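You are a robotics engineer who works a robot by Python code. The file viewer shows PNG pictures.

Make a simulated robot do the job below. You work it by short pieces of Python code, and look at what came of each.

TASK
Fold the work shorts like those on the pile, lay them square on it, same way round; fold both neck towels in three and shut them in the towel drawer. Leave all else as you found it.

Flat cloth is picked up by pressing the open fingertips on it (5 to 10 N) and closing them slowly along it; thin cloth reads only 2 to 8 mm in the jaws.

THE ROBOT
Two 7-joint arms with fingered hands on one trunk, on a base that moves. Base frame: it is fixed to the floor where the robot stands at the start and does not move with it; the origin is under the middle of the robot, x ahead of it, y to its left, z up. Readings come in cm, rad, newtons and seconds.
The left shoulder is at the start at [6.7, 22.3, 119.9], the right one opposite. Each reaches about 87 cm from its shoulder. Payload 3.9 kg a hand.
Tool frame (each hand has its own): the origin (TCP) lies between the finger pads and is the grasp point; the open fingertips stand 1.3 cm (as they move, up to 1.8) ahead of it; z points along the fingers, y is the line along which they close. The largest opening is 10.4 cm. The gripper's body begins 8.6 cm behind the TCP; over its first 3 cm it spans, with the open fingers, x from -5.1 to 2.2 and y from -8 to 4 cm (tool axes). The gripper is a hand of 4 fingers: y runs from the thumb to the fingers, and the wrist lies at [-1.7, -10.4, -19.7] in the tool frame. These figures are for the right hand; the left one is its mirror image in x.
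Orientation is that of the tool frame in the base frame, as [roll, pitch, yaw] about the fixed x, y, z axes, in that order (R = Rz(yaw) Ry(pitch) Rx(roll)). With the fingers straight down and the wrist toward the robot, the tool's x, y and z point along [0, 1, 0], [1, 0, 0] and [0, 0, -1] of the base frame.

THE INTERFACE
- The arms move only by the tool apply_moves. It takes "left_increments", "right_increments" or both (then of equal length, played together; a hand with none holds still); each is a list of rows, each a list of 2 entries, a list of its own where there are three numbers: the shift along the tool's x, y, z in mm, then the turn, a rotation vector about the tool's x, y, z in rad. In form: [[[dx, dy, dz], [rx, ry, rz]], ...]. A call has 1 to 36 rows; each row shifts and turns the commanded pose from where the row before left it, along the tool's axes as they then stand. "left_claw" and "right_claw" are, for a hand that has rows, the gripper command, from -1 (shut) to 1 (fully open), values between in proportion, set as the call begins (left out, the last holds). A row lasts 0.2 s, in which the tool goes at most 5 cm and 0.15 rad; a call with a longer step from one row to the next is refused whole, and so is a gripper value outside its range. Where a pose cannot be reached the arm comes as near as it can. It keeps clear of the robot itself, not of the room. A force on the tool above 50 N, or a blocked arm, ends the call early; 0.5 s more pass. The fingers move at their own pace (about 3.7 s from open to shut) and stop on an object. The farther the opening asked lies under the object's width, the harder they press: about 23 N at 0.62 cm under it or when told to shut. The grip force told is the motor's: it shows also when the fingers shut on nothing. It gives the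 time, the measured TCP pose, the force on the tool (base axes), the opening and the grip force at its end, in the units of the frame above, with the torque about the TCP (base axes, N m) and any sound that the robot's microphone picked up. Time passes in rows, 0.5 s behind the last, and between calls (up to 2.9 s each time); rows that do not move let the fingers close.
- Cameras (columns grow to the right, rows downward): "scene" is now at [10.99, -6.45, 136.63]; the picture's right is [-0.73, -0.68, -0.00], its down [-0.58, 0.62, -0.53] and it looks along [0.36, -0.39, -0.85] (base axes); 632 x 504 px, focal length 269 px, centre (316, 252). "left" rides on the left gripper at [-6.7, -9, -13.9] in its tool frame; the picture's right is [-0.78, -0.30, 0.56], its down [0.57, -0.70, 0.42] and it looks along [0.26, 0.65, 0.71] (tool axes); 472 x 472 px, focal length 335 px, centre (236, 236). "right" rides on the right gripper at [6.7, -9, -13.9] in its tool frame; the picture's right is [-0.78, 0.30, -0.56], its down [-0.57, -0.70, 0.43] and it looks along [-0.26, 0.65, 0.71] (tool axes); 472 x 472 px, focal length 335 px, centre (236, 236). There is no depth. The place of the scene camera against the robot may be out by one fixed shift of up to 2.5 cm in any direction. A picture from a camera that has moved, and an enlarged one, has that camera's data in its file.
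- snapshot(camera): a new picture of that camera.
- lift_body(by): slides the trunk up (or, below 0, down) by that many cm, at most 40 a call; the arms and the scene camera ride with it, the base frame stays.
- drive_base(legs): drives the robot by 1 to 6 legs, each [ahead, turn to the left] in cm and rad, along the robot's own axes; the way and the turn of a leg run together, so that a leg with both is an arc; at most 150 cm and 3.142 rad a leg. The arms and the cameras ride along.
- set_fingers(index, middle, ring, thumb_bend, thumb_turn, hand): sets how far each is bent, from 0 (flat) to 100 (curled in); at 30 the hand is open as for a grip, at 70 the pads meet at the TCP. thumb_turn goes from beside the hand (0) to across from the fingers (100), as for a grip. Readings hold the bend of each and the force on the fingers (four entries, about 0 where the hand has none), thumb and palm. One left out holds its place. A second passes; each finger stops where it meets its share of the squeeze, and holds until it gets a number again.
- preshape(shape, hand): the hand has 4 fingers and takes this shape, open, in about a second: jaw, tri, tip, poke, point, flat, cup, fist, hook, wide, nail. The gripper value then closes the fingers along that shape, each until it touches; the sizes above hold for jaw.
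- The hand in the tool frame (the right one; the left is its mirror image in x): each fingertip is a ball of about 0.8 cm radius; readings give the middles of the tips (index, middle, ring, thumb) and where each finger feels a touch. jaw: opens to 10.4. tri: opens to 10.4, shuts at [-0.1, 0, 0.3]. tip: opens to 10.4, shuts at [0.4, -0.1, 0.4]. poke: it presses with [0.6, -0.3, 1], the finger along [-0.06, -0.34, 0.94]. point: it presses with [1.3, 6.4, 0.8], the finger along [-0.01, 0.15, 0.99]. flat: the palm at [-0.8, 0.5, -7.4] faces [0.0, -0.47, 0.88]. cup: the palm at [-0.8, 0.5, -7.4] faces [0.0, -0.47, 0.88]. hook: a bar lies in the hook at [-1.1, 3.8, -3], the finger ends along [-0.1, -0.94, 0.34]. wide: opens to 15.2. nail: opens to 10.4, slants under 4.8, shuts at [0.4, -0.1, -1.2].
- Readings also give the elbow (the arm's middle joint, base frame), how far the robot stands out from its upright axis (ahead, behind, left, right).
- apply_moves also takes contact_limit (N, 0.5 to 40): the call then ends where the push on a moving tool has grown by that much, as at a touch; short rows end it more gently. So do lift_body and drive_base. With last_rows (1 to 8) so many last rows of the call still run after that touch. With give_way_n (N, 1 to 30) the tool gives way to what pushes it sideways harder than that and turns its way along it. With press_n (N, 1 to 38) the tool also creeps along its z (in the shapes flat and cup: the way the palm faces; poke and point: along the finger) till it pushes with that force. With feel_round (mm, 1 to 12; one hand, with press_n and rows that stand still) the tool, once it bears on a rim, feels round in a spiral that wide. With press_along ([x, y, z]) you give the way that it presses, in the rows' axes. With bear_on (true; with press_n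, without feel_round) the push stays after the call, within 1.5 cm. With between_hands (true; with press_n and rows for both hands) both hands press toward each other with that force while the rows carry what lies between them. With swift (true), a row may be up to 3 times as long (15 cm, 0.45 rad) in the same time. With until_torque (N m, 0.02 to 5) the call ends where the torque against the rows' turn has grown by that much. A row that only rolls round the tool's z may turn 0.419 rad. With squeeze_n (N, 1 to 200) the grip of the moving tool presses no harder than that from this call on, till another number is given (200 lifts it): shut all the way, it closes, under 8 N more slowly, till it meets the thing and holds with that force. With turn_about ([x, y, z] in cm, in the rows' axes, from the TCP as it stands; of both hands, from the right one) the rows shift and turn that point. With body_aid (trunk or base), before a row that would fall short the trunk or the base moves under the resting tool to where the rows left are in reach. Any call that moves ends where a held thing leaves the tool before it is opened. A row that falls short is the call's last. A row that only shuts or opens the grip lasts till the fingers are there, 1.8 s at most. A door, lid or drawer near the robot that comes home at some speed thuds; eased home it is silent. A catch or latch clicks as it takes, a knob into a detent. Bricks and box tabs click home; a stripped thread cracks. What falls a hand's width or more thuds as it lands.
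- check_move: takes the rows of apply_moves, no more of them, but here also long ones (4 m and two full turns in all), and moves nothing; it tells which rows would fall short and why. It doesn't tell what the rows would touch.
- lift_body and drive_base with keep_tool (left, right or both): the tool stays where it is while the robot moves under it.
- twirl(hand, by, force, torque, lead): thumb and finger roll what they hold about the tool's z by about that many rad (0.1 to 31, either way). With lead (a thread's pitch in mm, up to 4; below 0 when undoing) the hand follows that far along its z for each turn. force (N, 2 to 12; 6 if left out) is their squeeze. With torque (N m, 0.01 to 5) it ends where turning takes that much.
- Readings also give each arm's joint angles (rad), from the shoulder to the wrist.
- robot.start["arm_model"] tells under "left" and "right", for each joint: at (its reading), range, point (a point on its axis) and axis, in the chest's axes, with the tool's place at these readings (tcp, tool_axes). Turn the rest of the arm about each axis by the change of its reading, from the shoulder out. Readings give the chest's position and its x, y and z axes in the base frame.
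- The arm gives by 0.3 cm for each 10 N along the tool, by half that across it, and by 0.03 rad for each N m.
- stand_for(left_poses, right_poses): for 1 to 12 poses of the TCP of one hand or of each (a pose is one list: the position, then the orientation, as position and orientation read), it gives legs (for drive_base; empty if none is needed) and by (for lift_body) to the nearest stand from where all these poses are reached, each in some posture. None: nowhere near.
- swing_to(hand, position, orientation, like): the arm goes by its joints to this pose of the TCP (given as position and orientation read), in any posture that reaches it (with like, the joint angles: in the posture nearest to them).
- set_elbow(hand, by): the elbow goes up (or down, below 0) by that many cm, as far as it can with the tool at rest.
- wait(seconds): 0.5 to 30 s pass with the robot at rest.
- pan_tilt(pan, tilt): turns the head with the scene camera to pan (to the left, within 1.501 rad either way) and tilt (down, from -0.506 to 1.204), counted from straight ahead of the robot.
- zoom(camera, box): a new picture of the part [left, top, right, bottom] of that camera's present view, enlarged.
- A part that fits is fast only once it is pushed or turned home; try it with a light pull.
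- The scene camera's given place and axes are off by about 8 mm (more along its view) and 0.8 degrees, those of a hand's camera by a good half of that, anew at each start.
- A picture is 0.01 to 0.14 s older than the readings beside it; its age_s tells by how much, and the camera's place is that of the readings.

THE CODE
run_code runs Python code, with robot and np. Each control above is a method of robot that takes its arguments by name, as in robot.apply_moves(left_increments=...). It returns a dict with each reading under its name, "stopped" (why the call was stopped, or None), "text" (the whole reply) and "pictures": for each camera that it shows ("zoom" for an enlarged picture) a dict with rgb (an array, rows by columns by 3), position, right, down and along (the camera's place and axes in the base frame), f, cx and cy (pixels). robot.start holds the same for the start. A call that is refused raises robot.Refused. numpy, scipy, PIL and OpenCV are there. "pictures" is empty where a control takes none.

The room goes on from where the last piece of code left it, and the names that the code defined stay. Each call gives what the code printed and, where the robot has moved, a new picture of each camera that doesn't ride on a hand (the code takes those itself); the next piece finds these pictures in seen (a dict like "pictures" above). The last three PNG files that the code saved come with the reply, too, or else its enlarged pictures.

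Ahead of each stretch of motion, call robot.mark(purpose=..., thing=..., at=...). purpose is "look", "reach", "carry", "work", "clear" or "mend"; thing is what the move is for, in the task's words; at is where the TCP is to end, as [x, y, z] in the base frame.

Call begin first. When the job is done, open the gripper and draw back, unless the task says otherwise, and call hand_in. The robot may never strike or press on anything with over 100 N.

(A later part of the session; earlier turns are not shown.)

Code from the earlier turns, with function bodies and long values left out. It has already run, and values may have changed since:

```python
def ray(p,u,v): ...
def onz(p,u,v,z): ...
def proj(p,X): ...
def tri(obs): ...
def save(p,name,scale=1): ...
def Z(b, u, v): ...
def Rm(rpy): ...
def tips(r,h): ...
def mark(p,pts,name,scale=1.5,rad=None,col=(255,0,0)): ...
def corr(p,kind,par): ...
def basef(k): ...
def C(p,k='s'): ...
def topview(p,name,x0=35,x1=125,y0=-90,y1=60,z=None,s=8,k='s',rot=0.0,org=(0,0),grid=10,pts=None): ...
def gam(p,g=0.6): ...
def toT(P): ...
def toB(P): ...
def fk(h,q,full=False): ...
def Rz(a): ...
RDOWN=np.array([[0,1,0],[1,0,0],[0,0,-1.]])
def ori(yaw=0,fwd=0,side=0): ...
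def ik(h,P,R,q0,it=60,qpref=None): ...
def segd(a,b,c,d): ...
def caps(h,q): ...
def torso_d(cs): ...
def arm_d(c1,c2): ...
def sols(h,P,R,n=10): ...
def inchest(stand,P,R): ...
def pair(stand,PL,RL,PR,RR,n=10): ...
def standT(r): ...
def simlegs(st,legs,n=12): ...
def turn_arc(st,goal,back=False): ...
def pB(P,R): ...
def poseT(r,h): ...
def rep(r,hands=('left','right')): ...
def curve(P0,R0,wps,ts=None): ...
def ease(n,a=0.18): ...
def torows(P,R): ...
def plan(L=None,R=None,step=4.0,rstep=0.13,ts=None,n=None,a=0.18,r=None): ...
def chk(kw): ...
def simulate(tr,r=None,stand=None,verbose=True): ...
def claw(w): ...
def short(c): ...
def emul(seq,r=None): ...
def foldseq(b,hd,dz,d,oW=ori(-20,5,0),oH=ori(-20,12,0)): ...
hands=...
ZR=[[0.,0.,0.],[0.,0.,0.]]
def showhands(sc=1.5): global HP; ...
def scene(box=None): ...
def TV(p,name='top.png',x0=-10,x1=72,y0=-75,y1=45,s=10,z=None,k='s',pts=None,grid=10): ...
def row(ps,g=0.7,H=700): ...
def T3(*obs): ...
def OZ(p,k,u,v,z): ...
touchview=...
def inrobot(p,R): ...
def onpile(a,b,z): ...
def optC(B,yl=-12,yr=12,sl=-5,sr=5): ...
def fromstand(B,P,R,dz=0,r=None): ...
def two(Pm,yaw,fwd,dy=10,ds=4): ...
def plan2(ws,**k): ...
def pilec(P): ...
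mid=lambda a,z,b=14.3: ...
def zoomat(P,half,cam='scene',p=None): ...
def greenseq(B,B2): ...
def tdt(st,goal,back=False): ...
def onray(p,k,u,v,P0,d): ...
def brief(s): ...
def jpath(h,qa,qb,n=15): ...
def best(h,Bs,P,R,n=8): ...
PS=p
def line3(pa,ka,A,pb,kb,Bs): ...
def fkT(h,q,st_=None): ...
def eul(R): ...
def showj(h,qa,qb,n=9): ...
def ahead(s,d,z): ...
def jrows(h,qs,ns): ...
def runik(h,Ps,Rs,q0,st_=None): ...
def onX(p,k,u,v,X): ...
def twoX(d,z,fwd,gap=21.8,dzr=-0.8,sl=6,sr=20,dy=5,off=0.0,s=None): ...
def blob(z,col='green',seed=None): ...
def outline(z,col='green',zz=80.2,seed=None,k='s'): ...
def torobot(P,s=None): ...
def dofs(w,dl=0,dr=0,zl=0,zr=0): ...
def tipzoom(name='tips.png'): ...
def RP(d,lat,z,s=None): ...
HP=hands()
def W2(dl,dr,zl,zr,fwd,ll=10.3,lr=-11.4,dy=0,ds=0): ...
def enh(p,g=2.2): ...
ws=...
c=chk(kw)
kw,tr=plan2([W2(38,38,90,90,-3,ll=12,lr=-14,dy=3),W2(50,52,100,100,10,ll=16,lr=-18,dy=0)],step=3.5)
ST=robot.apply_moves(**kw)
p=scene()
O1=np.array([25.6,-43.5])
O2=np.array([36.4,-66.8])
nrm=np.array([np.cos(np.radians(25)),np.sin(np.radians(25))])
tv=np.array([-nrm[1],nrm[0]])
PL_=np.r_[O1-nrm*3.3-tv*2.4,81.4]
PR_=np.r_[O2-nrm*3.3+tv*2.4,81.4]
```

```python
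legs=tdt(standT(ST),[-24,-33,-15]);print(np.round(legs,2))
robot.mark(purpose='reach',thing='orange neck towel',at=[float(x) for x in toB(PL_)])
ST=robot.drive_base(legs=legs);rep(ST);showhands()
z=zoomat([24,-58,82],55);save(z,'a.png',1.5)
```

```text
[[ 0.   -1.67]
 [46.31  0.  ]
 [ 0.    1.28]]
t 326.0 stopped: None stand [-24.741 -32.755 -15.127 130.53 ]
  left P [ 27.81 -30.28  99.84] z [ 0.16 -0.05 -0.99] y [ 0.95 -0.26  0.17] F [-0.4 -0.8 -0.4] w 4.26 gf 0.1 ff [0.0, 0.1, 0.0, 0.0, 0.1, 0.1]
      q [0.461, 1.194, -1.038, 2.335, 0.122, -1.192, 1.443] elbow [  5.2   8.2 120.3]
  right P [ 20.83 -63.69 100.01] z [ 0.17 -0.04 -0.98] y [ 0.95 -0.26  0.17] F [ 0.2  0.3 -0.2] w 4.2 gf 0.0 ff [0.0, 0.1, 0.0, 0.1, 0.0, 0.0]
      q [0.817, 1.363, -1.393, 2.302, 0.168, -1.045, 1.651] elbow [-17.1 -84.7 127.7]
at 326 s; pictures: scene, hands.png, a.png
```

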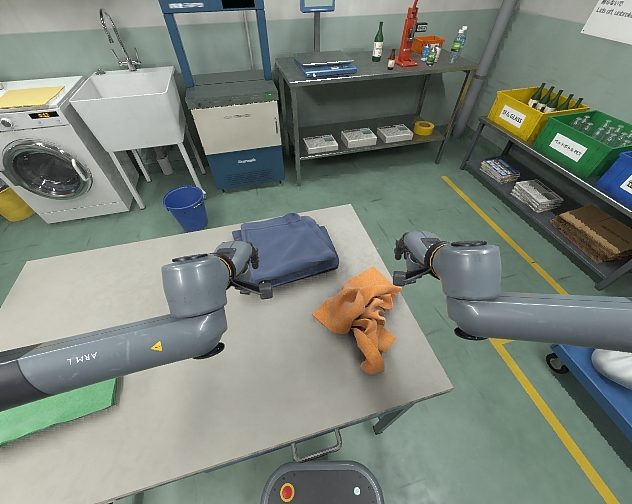

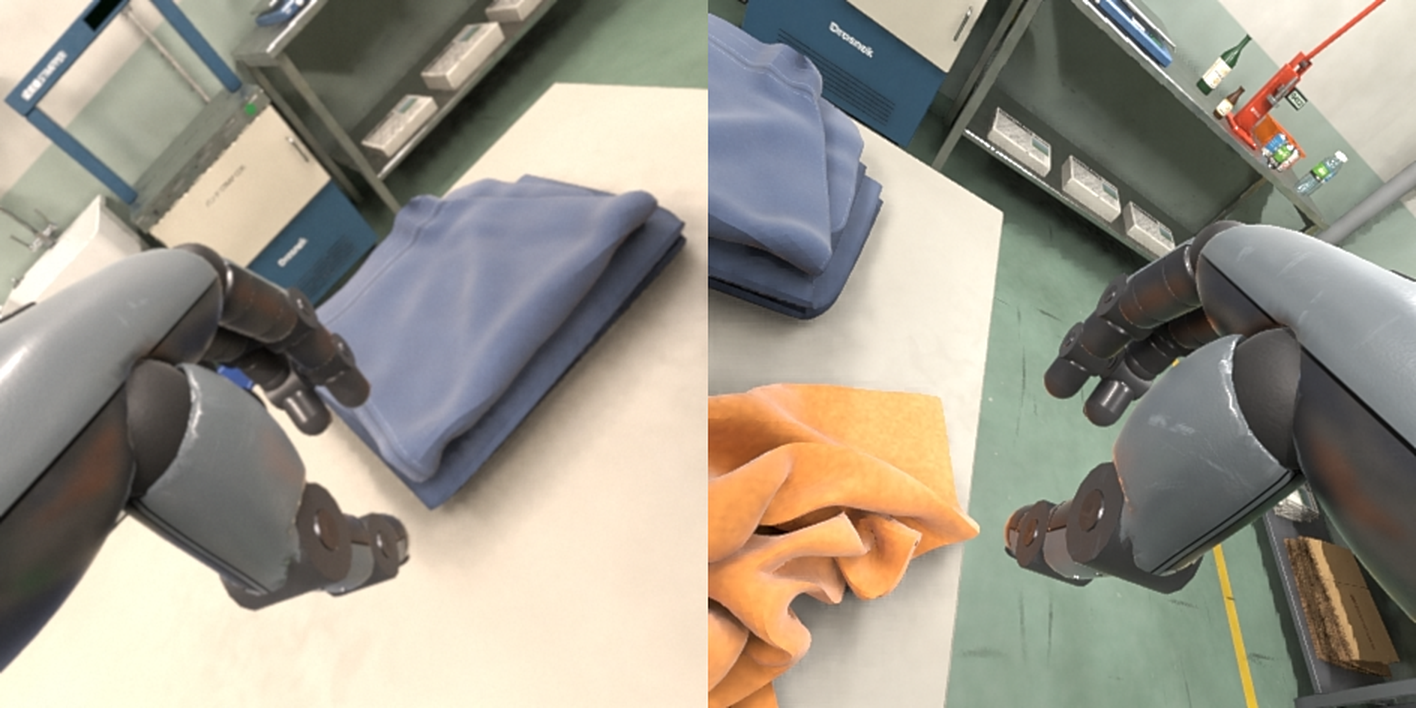

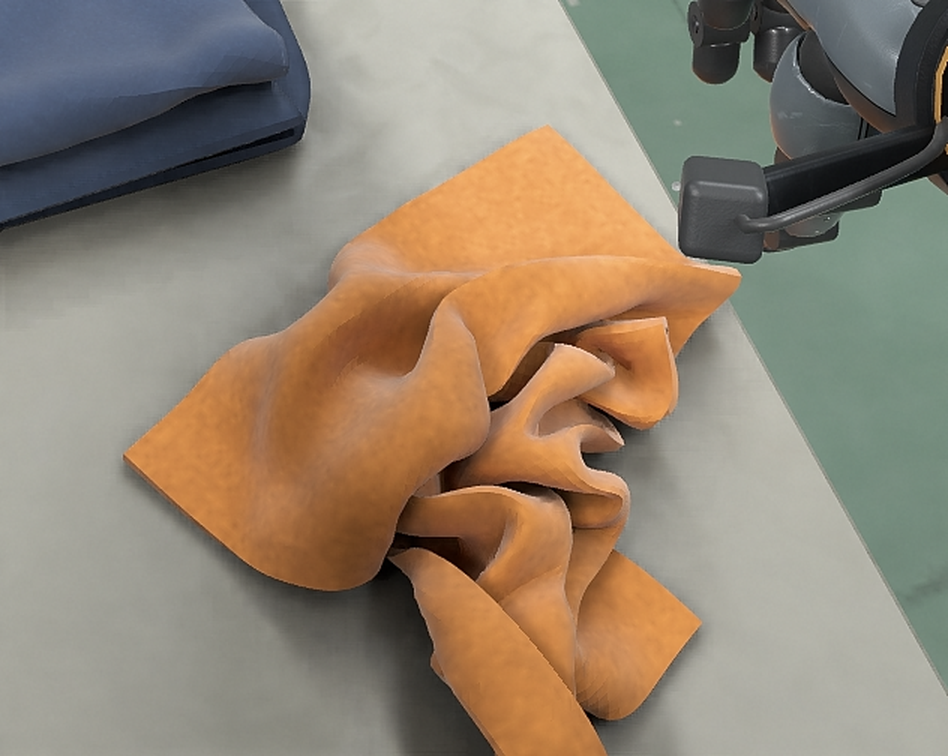

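```python
f=lambda u,v,zz=80.2:OZ(z,'s',u/1.5,v/1.5,zz)
o1=f(124,455);o1s=f(190,390);o1l=f(215,540);o2=f(546,125);o2s=f(400,208);o2l=f(660,238)
print(o1,o1s,o1l,o2,o2s,o2l,OZ(HP['r'],'r',(941-708)/1.5,397/1.5,80.2))
ang=lambda a,b:np.degrees(np.arctan2(*(b-a)[[1,0]])).round(1)
print(ang(o1,o1s),ang(o1l,o1),ang(o2,o2s),ang(o2l,o2))
def corner_tcp(o,yaw,sgn,ins=3.3,lat=2.3):
    n=np.array([np.cos(np.radians(yaw)),np.sin(np.radians(yaw)),0]);t=np.array([-n[1],n[0],0]);return o-n*ins+sgn*t*lat
PL_=corner_tcp(o1,31,-1);PR_=corner_tcp(o2,15,1);print(PL_,PR_,np.linalg.norm(PL_-PR_))
RL_=ori(27,0,-5);RR_=ori(20,0,5)
for P,R,h in ((PL_,RL_,-1),(PR_,RR_,1)): print('cam',(P+R@[6.7*h,-9,-13.9]).round(1))
PL_[2]=PR_[2]=82.4
kw,tr=plan(L=[(PL_+[0,0,7],RL_),(PL_,RL_)],R=[(PR_+[0,0,7],RR_),(PR_,RR_)],step=3.0);c=chk(kw);log,q=simulate(tr)
```

```text
[ 25.7 -43.7  80.2] [ 27.8 -47.1  80.2] [ 21.2 -46.1  80.2] [ 36.7 -66.8  80.2] [ 34.1 -58.7  80.2] [ 29.5 -69.1  80.2] [ 36.4 -66.5  80.2]
-58.3 28.1 107.8 17.7
[ 24.056 -47.371  80.2  ] [ 32.917 -65.432  80.2  ] 20.118005640204654
cam [ 18.5 -56.3  94.6]
cam [ 22.6 -63.4  94.6]
check: every row is in reach
left fingertips at the last pose, as now bent (base frame): [[71.1, -50.2, 82.1], [70.5, -48.3, 81.9], [69.8, -46.3, 82.1], [65.2, -51.3, 82.1]]
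right fingertips at the last pose, as now bent (base frame): [[76.9, -68.0, 82.1], [77.3, -69.9, 81.9], [77.7, -72.0, 82.1], [71.3, -70.1, 82.1]]
ik err 0.03 arm-arm 1.2 torso L,R 9.2 21.0 {'left': array([ 0.586,  0.229, -1.272,  1.43 ,  0.014, -1.614,  2.088]), 'right': array([ 1.187,  0.811, -1.877,  1.316,  1.409, -0.147,  0.35 ])}
at 326 s; pictures: scene
```

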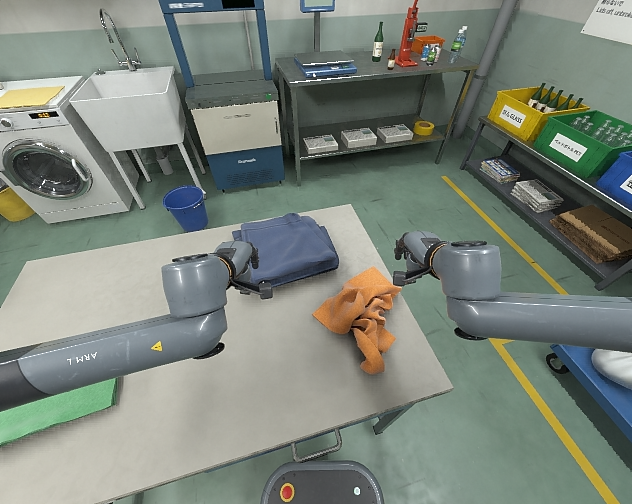

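```python
RL_=ori(25,0,-6);RR_=ori(14,0,3)
kw,tr=plan(L=[(PL_+[0,0.5,7],RL_),(PL_+[0,0,1.5],RL_)],R=[(PR_+[-1,0,8],RR_),(PR_+[0,0,1.5],RR_)],step=3.0);c=chk(kw);log,q=simulate(tr)
ST=robot.apply_moves(**kw,left_claw=claw(4.1),right_claw=claw(4.1));rep(ST);HP=hands();touchview(81.0)
```

```text
check: every row is in reach
left fingertips at the last pose, as now bent (base frame): [[71.1, -50.4, 83.6], [70.5, -48.5, 83.4], [69.9, -46.4, 83.6], [65.2, -51.2, 83.6]]
right fingertips at the last pose, as now bent (base frame): [[77.0, -68.3, 83.6], [77.2, -70.3, 83.5], [77.4, -72.4, 83.7], [71.2, -69.8, 83.6]]
ik err 0.02 arm-arm 0.6 torso L,R 9.5 21.0 {'left': array([ 0.582,  0.263, -1.262,  1.501,  0.004, -1.62 ,  2.059]), 'right': array([ 1.053,  0.878, -1.687,  1.397,  0.893, -0.29 ,  0.77 ])}
t 328.9 stopped: None stand [-24.731 -32.753 -15.148 130.54 ]
  left P [ 24.02 -47.4   83.91] z [ 0.05 -0.1  -0.99] y [0.91 0.42 0.  ] F [-0.4 -0.5 -0.5] w 4.12 gf 0.1 ff [0.0, 0.1, 0.1, 0.0, 0.0, 0.0]
      q [0.578, 0.262, -1.258, 1.501, -0.003, -1.618, 2.056] elbow [  5.7 -14.6 107.1]
  right P [ 32.86 -65.48  83.91] z [-0.01  0.05 -1.  ] y [ 0.97  0.24 -0.  ] F [ 0.  -0.2 -0.6] w 4.04 gf 0.0 ff [0.1, 0.0, 0.0, 0.0, 0.0, 0.0]
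      q [1.049, 0.88, -1.681, 1.4, 0.894, -0.297, 0.764] elbow [ -5.  -78.1 122.9]
  > left joints allow a turn about the tool's z of: [5.411, -1.047]
  > right joints allow a turn about the tool's z of: [0.524, 0.0]
at 329 s; pictures: scene, hands.png
```

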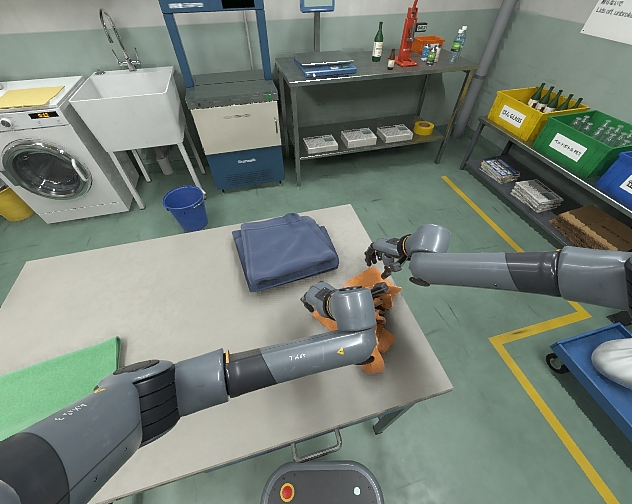

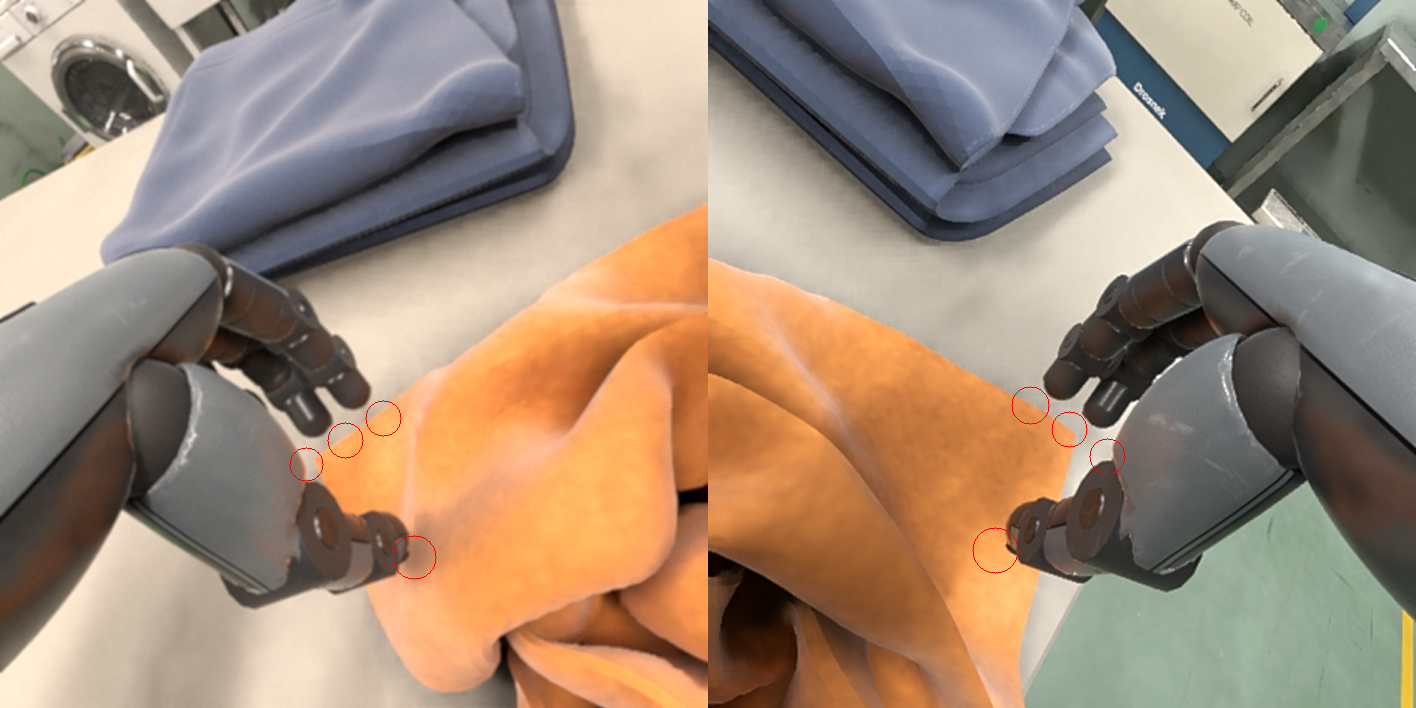

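```python
PL2=PL_+RL_@[0.2,-0.2,0];PR2=PR_+RR_@[0.4,-0.4,0];PL2[2]=PR2[2]=82.2
kw,tr=plan(L=[(PL2,RL_)],R=[(PR2,RR_)],n=3)
ST=robot.apply_moves(**kw)
ST=robot.apply_moves(left_increments=[ZR]*5,right_increments=[ZR]*5,press_n=8);rep(ST);showhands()
print(toT(tips(ST,'left')).round(1),toT(tips(ST,'right')).round(1))
```

```text
t 331.5 stopped: None stand [-24.943 -32.612 -15.153 130.56 ]
  left P [ 23.83 -47.33  81.29] z [ 0.05 -0.09 -0.99] y [0.9  0.43 0.01] F [-0.4  0.4  7.1] w 4.14 gf 0.1 ff [0.0, 0.0, 0.0, 0.1, 0.0, 0.0]
      q [0.562, 0.232, -1.281, 1.41, -0.026, -1.559, 2.087] elbow [  4.9 -15.2 106.7]
  right P [ 32.5  -65.01  81.42] z [-0.01  0.05 -1.  ] y [0.97 0.24 0.  ] F [-1.5 -0.8  7.2] w 4.08 gf 0.0 ff [0.0, 0.0, 0.0, 0.0, 0.0, 0.0]
      q [0.988, 0.824, -1.656, 1.325, 0.841, -0.272, 0.773] elbow [ -5.  -77.2 120.8]
  > left joints allow a turn about the tool's z of: [3.665, -1.047]
  > right joints allow a turn about the tool's z of: [0.524, 0.0]
[[ 26.8 -47.   81. ]
 [ 25.9 -45.1  80.8]
 [ 25.  -43.3  80.9]
 [ 21.2 -48.6  81. ]] [[ 35.  -63.4  81.1]
 [ 35.5 -65.4  81.1]
 [ 36.  -67.4  81.3]
 [ 29.5 -65.7  81.1]]
at 332 s; pictures: scene, hands.png
```

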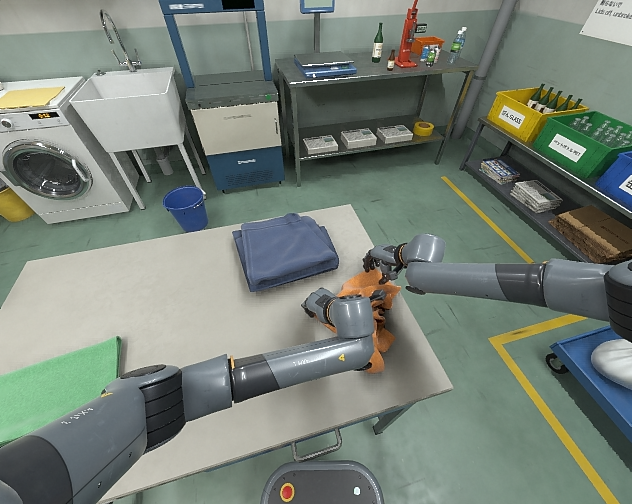

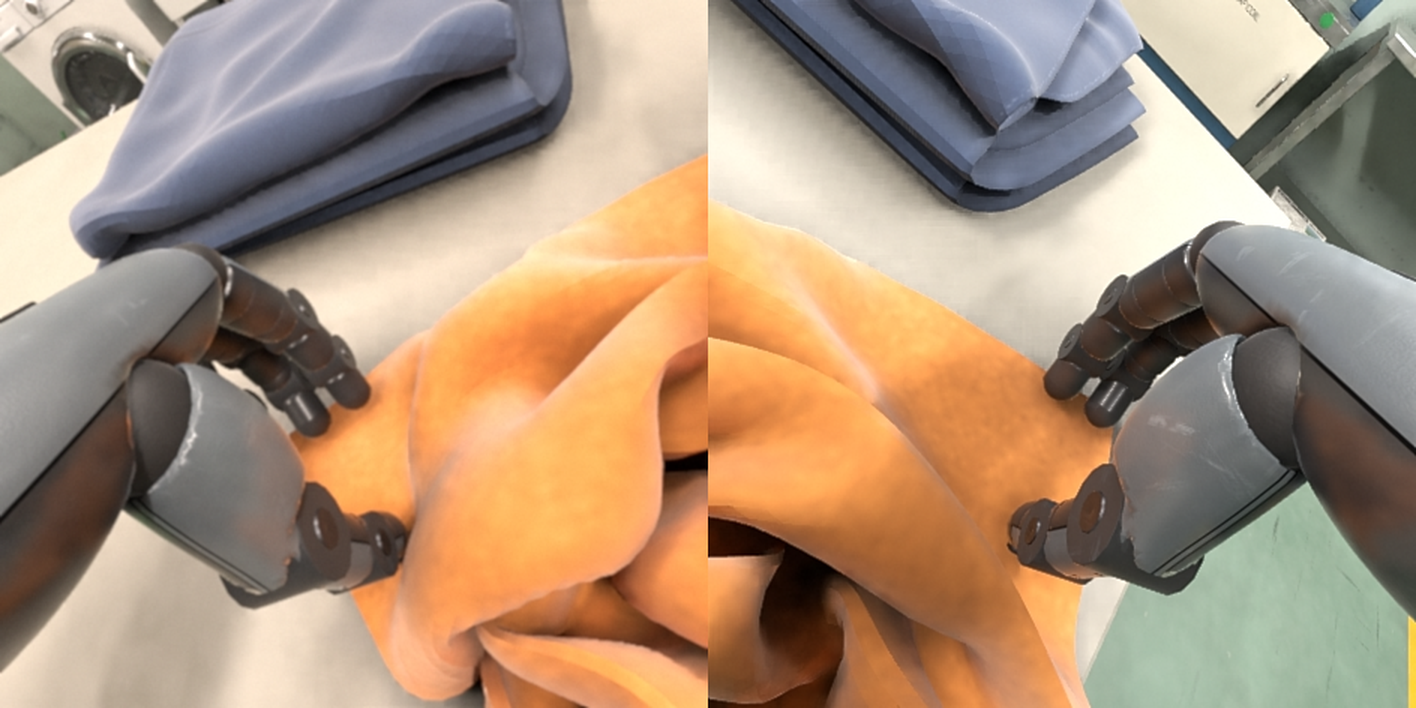

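```python
ST=robot.apply_moves(left_increments=[ZR]*11,right_increments=[ZR]*11,press_n=8,left_claw=-1,right_claw=-1)
rep(ST);print(ST['left_fingertips'],ST['right_fingertips']);showhands()
st=standT(ST)
def T2(Pm,yaw,fwd,gap,dy=4,ds=4):
    v=np.array([-np.sin(np.radians(yaw)),np.cos(np.radians(yaw)),0]);Pm=np.array(Pm,float)
    E=lambda y,s:ori(yaw,fwd,0)@RDOWN.T@ori(y,0,s)
    return (Pm+v*gap/2,E(-dy,-ds)),(Pm-v*gap/2,E(dy,ds))
ws=[T2([27.5,-55.5,90],16,5,20.3,dy=0),T2([27,-53,104],2,12,21,dy=3),T2([29,-50,118],-12,18,21.5)]
kw,tr=plan2(ws,step=3.2);c=chk(kw);log,q=simulate(tr)
```

```text
t 336.1 stopped: None stand [-24.973 -32.617 -15.148 130.56 ]
  left P [ 23.79 -47.46  81.28] z [ 0.05 -0.1  -0.99] y [0.9  0.43 0.  ] F [-2.6 -0.3  9.2] w 0.0 gf 23.2 ff [0.1, 0.1, 0.1, 0.0, 0.1, 0.0]
      q [0.562, 0.229, -1.278, 1.407, -0.023, -1.557, 2.082] elbow [  4.9 -15.4 106.7]
  right P [ 32.5  -64.94  81.47] z [-0.01  0.05 -1.  ] y [0.97 0.24 0.  ] F [0.4 0.2 6.7] w 0.0 gf 22.9 ff [0.1, 0.1, 0.0, 0.0, 0.1, 0.1]
      q [0.99, 0.824, -1.655, 1.325, 0.841, -0.272, 0.771] elbow [ -4.9 -77.2 120.8]
  > left joints allow a turn about the tool's z of: [3.665, -0.873]
  > right joints allow a turn about the tool's z of: [0.524, 0.0]
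[[-0.67, 0.62, 0.46], [1.05, 0.67, 0.44], [2.9, -0.02, 0.06], [0.0, -1.04, 0.34]] [[0.74, 0.46, 0.45], [-1.15, 0.43, 0.35], [-2.9, 0.06, 0.11], [0.03, -1.3, 0.26]]
check: every row is in reach
left fingertips at the last pose, as now bent (base frame): [[76.8, -44.5, 117.3], [77.7, -42.9, 117.3], [77.7, -40.9, 117.4], [75.7, -43.2, 116.9]]
right fingertips at the last pose, as now bent (base frame): [[69.6, -63.4, 117.3], [69.2, -65.2, 117.2], [68.3, -66.8, 117.3], [67.9, -63.6, 116.8]]
ik err 0.03 arm-arm 0.2 torso L,R 9.1 21.8 {'left': array([ 0.792,  0.898, -0.804,  2.308,  0.367, -1.535,  1.251]), 'right': array([ 1.095,  1.424, -1.148,  2.363,  0.591, -1.031,  1.411])}
at 336 s; pictures: scene, hands.png
```

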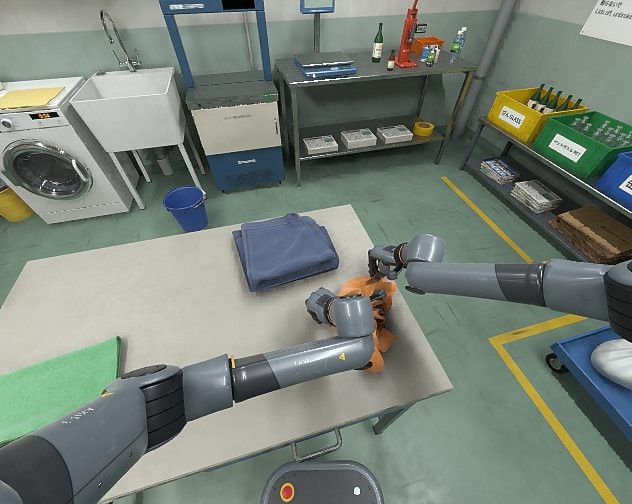

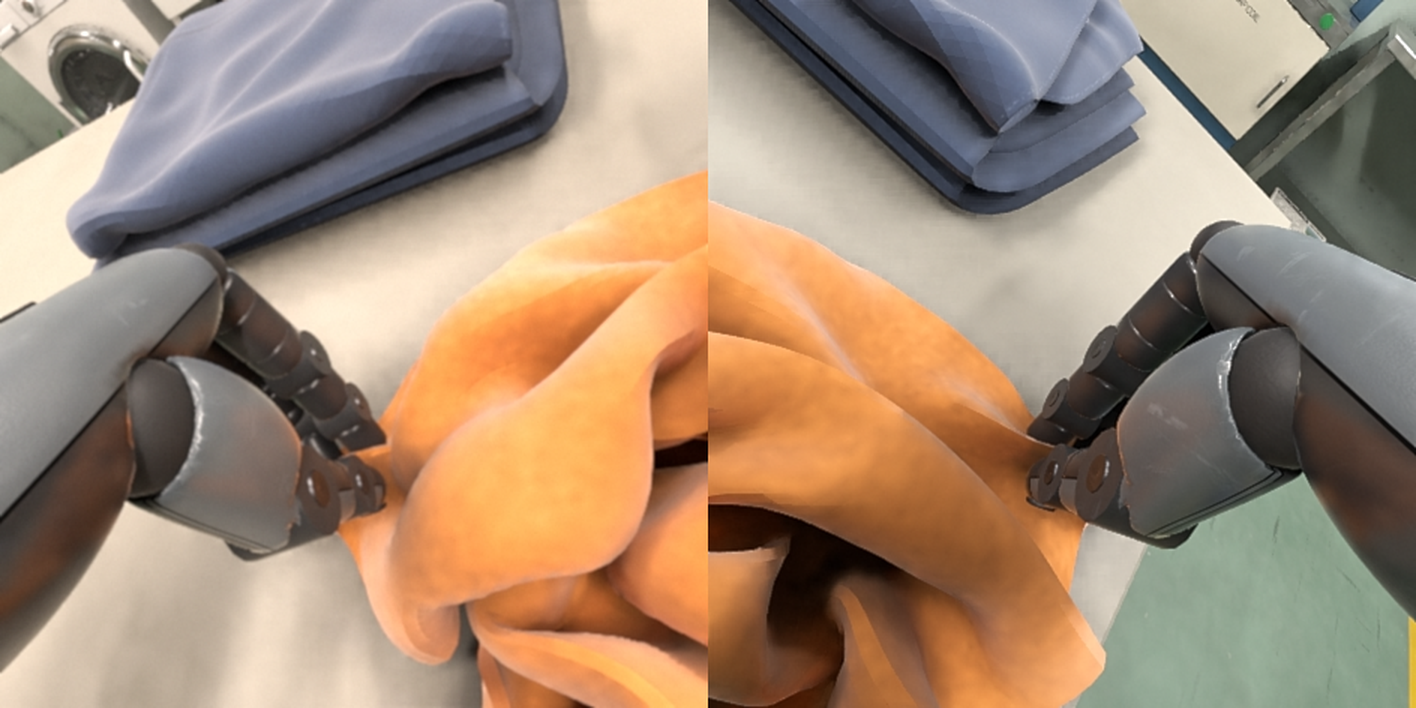

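```python
robot.mark(purpose='carry',thing='orange neck towel',at=[float(x) for x in toB([29,-37,131])])
ws=[T2([27.5,-55.5,89],18,4,20.3,dy=-2,ds=5),T2([27.5,-52,102],6,12,21,dy=3,ds=5),T2([29.5,-47,115],-3,20,21.3,dy=4,ds=5)]
kw,tr=plan2(ws,step=3.0);c=robot.check_move(**kw);print(short(c));log,q=simulate(tr)
if 'every row' in c['text'] and q['right'][1]<1.38:
    ST=robot.apply_moves(**kw);rep(ST)
    if ST['stopped'] is None:
        ST=robot.lift_body(by=16);rep(ST)
    showhands()
```

```text
every row is in reach
ik err 0.03 arm-arm 0.2 torso L,R 9.0 22.9 {'left': array([ 0.696,  0.945, -0.875,  2.376,  0.19 , -1.599,  1.41 ]), 'right': array([ 1.039,  1.33 , -1.187,  2.271,  0.479, -0.859,  1.344])}
t 339.4 stopped: None stand [-24.737 -32.714 -15.148 130.59 ]
  left P [ 30.25 -36.27 114.55] z [ 0.33 -0.1  -0.94] y [ 0.93 -0.12  0.34] F [-0.6 -1.  -0.7] w 0.0 gf 23.1 ff [0.0, 0.1, 0.1, 0.0, 0.0, 0.1]
      q [0.682, 0.946, -0.876, 2.375, 0.183, -1.593, 1.405] elbow [ 10.6   1.5 118.6]
  right P [ 29.06 -57.87 114.52] z [ 0.34  0.07 -0.94] y [0.94 0.02 0.34] F [ 0.   0.4 -0.6] w 0.0 gf 23.0 ff [0.0, 0.0, 0.1, 0.0, 0.0, 0.0]
      q [1.002, 1.323, -1.162, 2.269, 0.468, -0.859, 1.337] elbow [-13.8 -84.1 130.4]
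  > left joints allow a turn about the tool's z of: [4.712, -0.524]
  > right joints allow a turn about the tool's z of: [1.92, -0.698]
t 342.0 stopped: None stand [-24.686 -32.716 -15.148 146.61 ]
  left P [ 30.34 -36.33 130.41] z [ 0.33 -0.1  -0.94] y [ 0.93 -0.12  0.34] F [-0.7 -0.6 -0.6] w 0.0 gf 23.2 ff [0.1, 0.0, 0.0, 0.1, 0.0, 0.1]
      q [0.688, 0.951, -0.883, 2.374, 0.183, -1.592, 1.414] elbow [ 10.7   1.6 134.8]
  right P [ 29.09 -57.89 130.37] z [ 0.34  0.08 -0.94] y [0.94 0.02 0.34] F [ 0.2  0.3 -0.6] w 0.0 gf 23.0 ff [0.0, 0.0, 0.0, 0.0, 0.1, 0.0]
      q [1.016, 1.33, -1.183, 2.269, 0.463, -0.85, 1.351] elbow [-13.8 -84.1 146.7]
at 343 s; pictures: scene, hands.png
```

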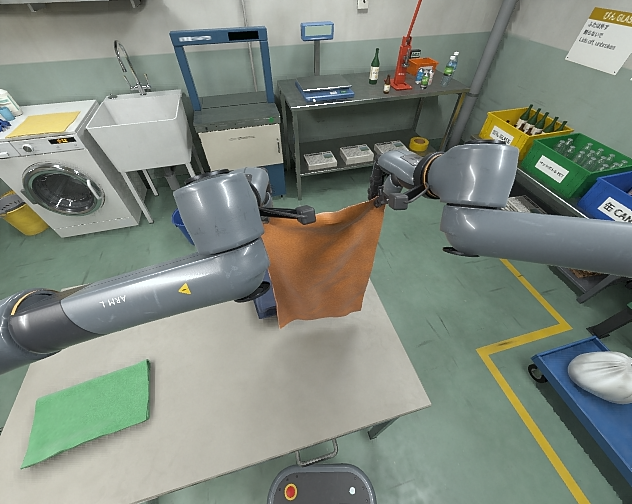

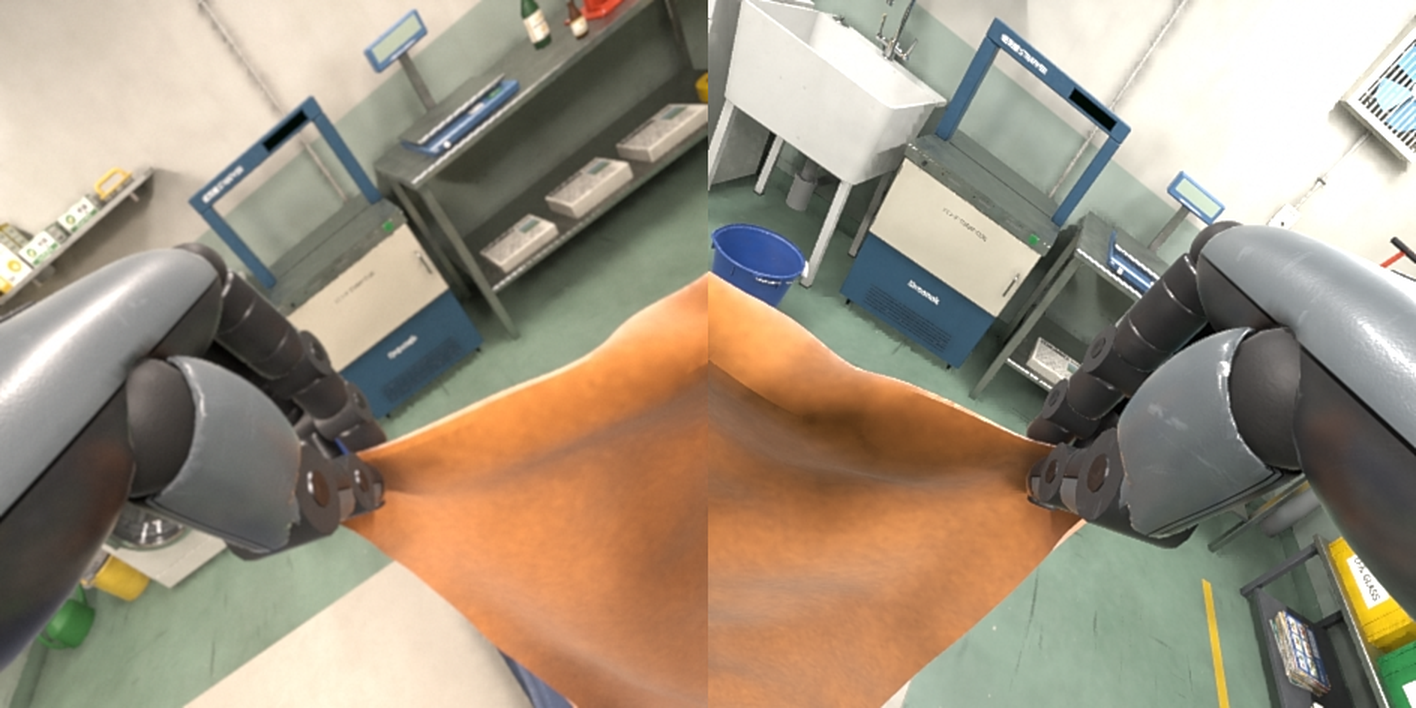

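```python
z=scene([210,170,420,345]);save(z,'a.png',1.5)
m=blob(z,'orange');ys,xs=np.nonzero(m)
for nm,sc in (('bl',ys-xs),('br',ys+xs)):
    i=np.argmax(sc);print(nm,xs[i],ys[i],[onX(z,'s',xs[i],ys[i],X) for X in (27,29,31)])
ST=robot.drive_base(legs=[[-16.0,0.0],[0.0,float(np.radians(27.6))]]);rep(ST)
st=standT(ST);print(RP(82,0,80).round(1),RP(82,13.9,80).round(1),RP(82,-13.9,80).round(1),RP(47,13.9,80).round(1))
```

```text
bl 215 456 [array([ 27. , -34.3,  90.2]), array([ 29. , -34.2,  86.2]), array([ 31. , -34.2,  82.2])]
br 446 396 [array([ 27. , -59.2,  90.4]), array([ 29. , -60.5,  86.4]), array([ 31. , -61.8,  82.4])]
t 347.5 stopped: None stand [-40.062 -28.734  12.366 146.58 ]
  left P [ 10.31  -6.51 130.52] z [ 0.34  0.06 -0.94] y [0.88 0.32 0.34] F [-0.2 -1.  -0.8] w 0.0 gf 23.3 ff [0.1, 0.0, 0.0, 0.0, 0.1, 0.0]
      q [0.688, 0.951, -0.883, 2.377, 0.183, -1.593, 1.414] elbow [-24.6  18.2 134.8]
  right P [ 19.24 -26.16 130.44] z [ 0.26  0.22 -0.94] y [0.83 0.45 0.34] F [ 0.1  0.3 -0.4] w 0.0 gf 23.4 ff [0.0, 0.1, 0.0, 0.0, 0.0, 0.0]
      q [1.021, 1.328, -1.183, 2.269, 0.469, -0.855, 1.344] elbow [ -6.6 -69.  146.7]
[ 40.  -11.2  80. ] [37.1  2.4 80. ] [ 43.  -24.8  80. ] [ 2.9 -5.1 80. ]
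at 348 s; pictures: scene, a.png
```

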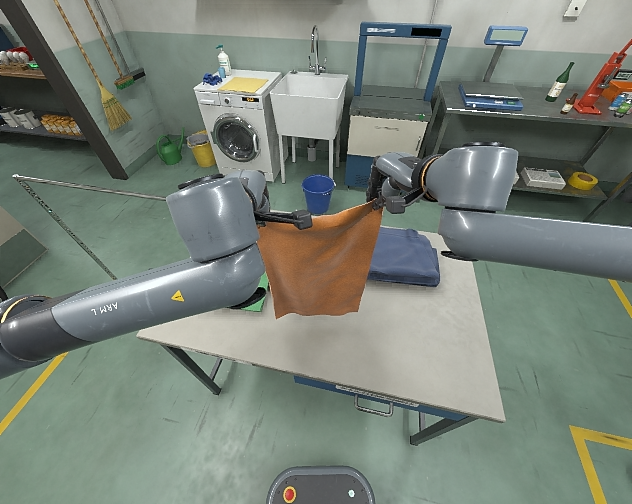

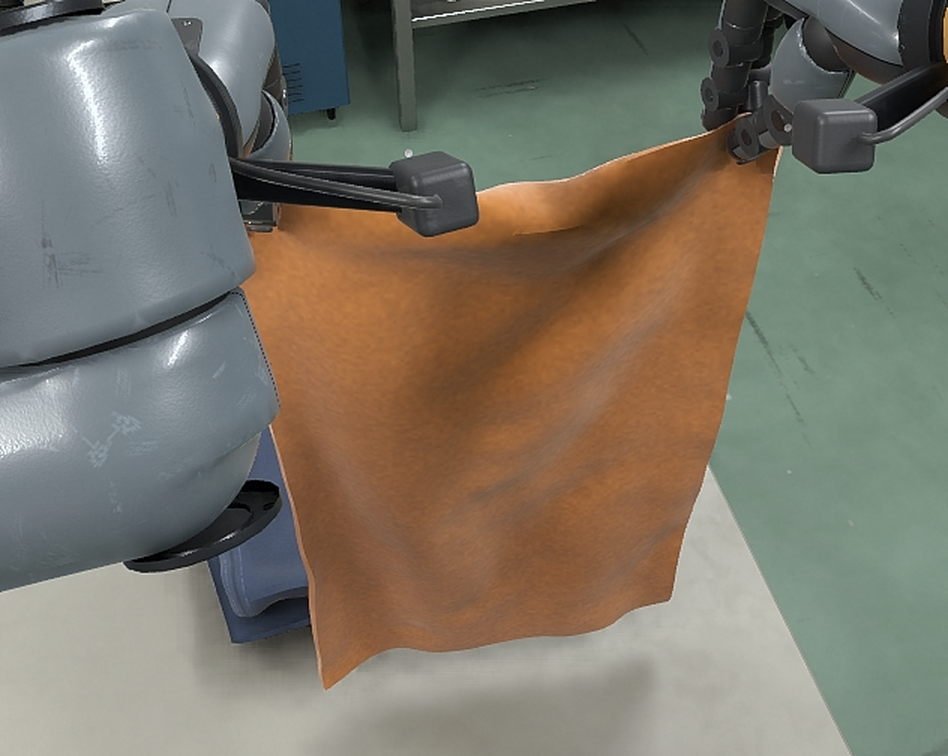

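```python
robot.mark(purpose='work',thing='orange neck towel: lay it out flat',at=[float(x) for x in toB(RP(44.5,11,95))])
G=lambda d,z,f,**k:twoX(d,z,f,**{**dict(gap=22.3,dzr=0,sl=4,sr=4,dy=4),**k})
k1,t1=plan2([G(83.3,128.8,30)],n=12,a=0.35);c=robot.check_move(**k1);print(short(c))
if 'every row' in c['text']:
    ST=robot.apply_moves(**k1);rep(ST)
    z=scene([200,110,440,390]);save(z,'a.png',1.5)
    ws=[G(79.5,125.6,30),G(71,119.5,28),G(57,107,24),G(44.5,95,15)]
    kw,tr=plan2(ws,step=2.8);c=robot.check_move(**kw);print(len(kw['left_increments']),short(c))
```

```text
every row is in reach
t 351.0 stopped: None stand [-40.129 -28.552  12.394 146.59 ]
  left P [ 38.82   0.21 128.82] z [ 0.5   0.04 -0.87] y [0.86 0.12 0.5 ] F [-0.2 -1.2 -0.6] w 0.0 gf 23.2 ff [0.1, 0.0, 0.1, 0.0, 0.0, 0.0]
      q [1.058, 0.606, -0.974, 1.183, 0.243, -0.682, 1.103] elbow [-13.4   9.7 137.6]
  right P [ 43.68 -21.66 128.83] z [ 0.47  0.17 -0.87] y [0.83 0.25 0.5 ] F [-0.4  0.8 -0.4] w 0.0 gf 23.1 ff [0.1, 0.0, 0.1, 0.0, 0.1, 0.1]
      q [1.187, 0.705, -1.234, 1.197, 0.293, -0.627, 1.312] elbow [  1.1 -53.4 141.4]
  > left joints allow a turn about the tool's z of: [0.524, -1.396]
  > right joints allow a turn about the tool's z of: [1.396, -0.524]
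21 every row is in reach
at 352 s; pictures: scene, a.png
```

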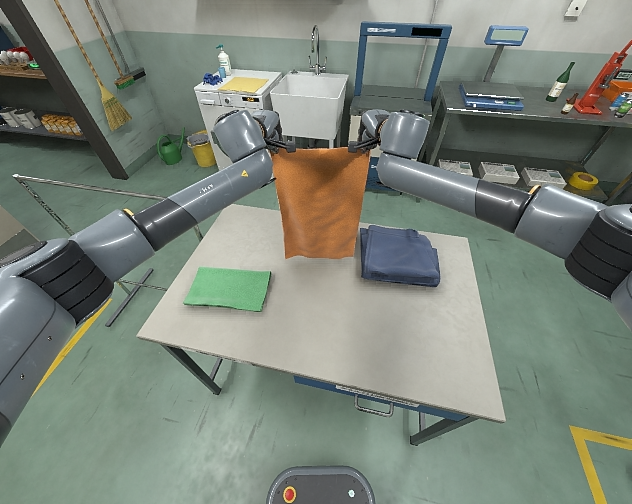

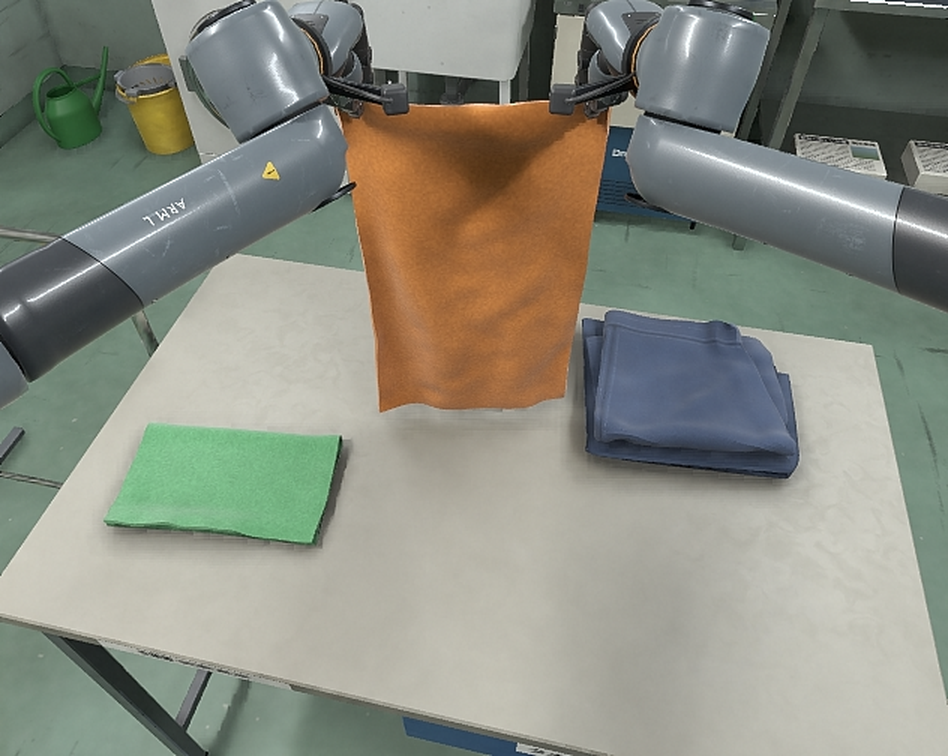

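```python
ws=[G(79.5,125.6,30,off=0.5),G(71,119.5,28,off=0.7),G(57,107,24,off=0.7),G(44.5,95,15,off=0.7)]
kw,tr=plan2(ws,step=2.8);c=robot.check_move(**kw);print(len(kw['left_increments']),short(c))
if 'every row' in c['text']: ST=robot.apply_moves(**kw)
rep(ST);showhands()
z=scene([200,190,440,420]);save(z,'a.png',1.5)
def meas(z,col,seed,ds,zz=80.2):
    O=torobot(outline(z,col,zz=zz,seed=seed))
    print('far L',O[np.argmax(O[:,0]+O[:,1])].round(1),'far R',O[np.argmax(O[:,0]-O[:,1])].round(1),'near L',O[np.argmax(-O[:,0]+O[:,1])].round(1),'near R',O[np.argmax(-O[:,0]-O[:,1])].round(1))
    for d in ds:
        s_=O[np.abs(O[:,0]-d)<0.6]
        if len(s_): print(d,s_[:,1].min().round(1),s_[:,1].max().round(1))
    return O
_=meas(z,'orange',RP(70,0,80.2),(78,72,66,60))
```

```text
21 every row is in reach
t 358.4 stopped: None stand [-40.148 -28.555  12.394 146.52 ]
  left P [ 0.72 -7.35 95.  ] z [ 0.26 -0.01 -0.97] y [0.96 0.14 0.26] F [-0.3 -0.8 -0.5] w 0.0 gf 23.0 ff [0.0, 0.0, 0.0, 0.0, 0.0, 0.0]
      q [0.054, 0.784, -1.101, 1.768, -0.663, -0.78, 1.662] elbow [-39.2  13.4 124.3]
  right P [  5.52 -29.13  94.98] z [ 0.24  0.13 -0.96] y [0.93 0.27 0.26] F [-0.1  0.7 -0.4] w 0.0 gf 22.9 ff [0.0, 0.1, 0.1, 0.1, 0.0, 0.0]
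      q [0.328, 0.859, -1.417, 1.772, -0.614, -0.918, 1.906] elbow [-15.1 -65.9 127. ]
  > left joints allow a turn about the tool's z of: [6.109, -1.92]
  > right joints allow a turn about the tool's z of: [2.443, -6.109]
far L [83.7 14.4] far R [ 83.8 -13.2] near L [50.1 12.9] near R [ 49.9 -11.9]
78 -13.4 14.5
72 -13.3 14.6
66 -13.1 14.6
60 -13.1 14.5
at 360 s; pictures: scene, hands.png, a.png
```

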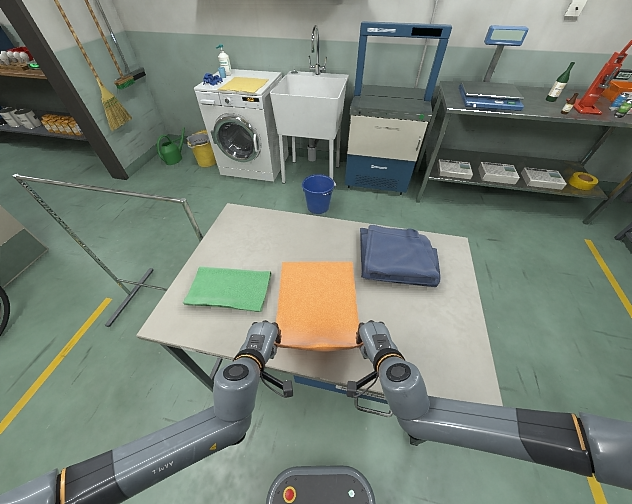

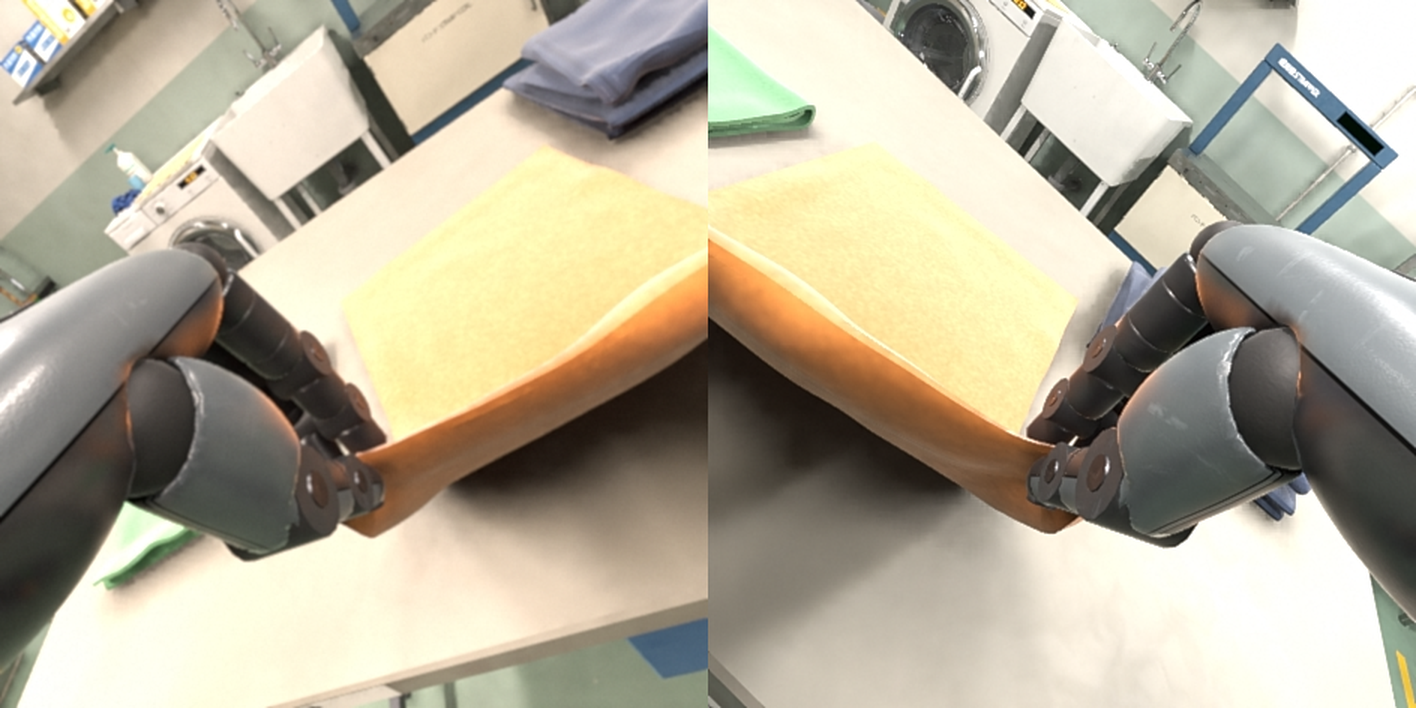

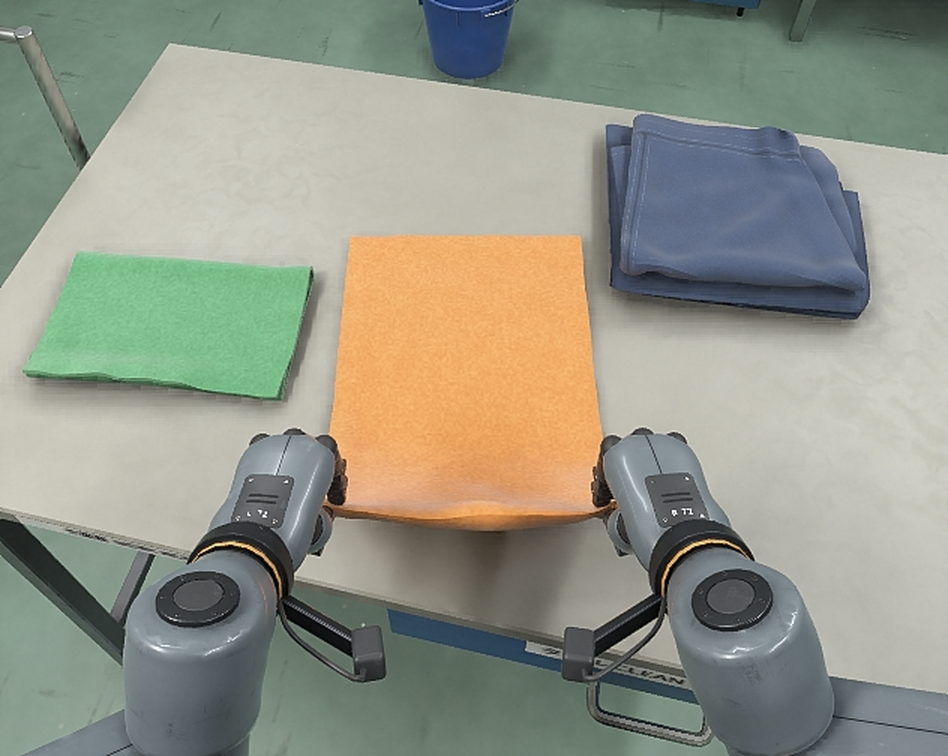

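```python
robot.mark(purpose='work',thing='orange neck towel: fold the near third over',at=[float(x) for x in toB(RP(60.3,11.8,82.8))])
ST=robot.drive_base(legs=[[9.7,0.0]])
ST=robot.lift_body(by=-4.0)
rep(ST);showhands()
z=scene([220,230,420,400]);save(z,'a.png',1.5)
_=meas(z,'orange',RP(66,0,80.2),(70,65,60,55))
```

```text
t 363.0 stopped: None stand [-30.698 -26.489  12.383 142.51 ]
  left P [10.23 -5.25 91.12] z [ 0.26 -0.01 -0.96] y [0.96 0.14 0.26] F [-0.3 -0.9 -0.8] w 0.0 gf 22.8 ff [0.0, 0.0, 0.0, 0.0, 0.1, 0.0]
      q [0.056, 0.784, -1.101, 1.772, -0.66, -0.78, 1.658] elbow [-29.7  15.6 120.3]
  right P [ 15.08 -27.05  91.02] z [ 0.24  0.13 -0.96] y [0.93 0.27 0.26] F [-0.2  0.1 -0.1] w 0.0 gf 22.8 ff [0.0, 0.0, 0.0, 0.0, 0.0, 0.0]
      q [0.328, 0.859, -1.415, 1.77, -0.613, -0.916, 1.906] elbow [ -5.6 -63.8 123. ]
far L [74.1 14.4] far R [ 74.  -13.4] near L [48.8 12.7] near R [ 48.4 -11.6]
70 -13.5 14.4
65 -13.4 14.5
60 -13.4 14.5
55 -12.8 13.3
at 363 s; pictures: scene, hands.png, a.png
```

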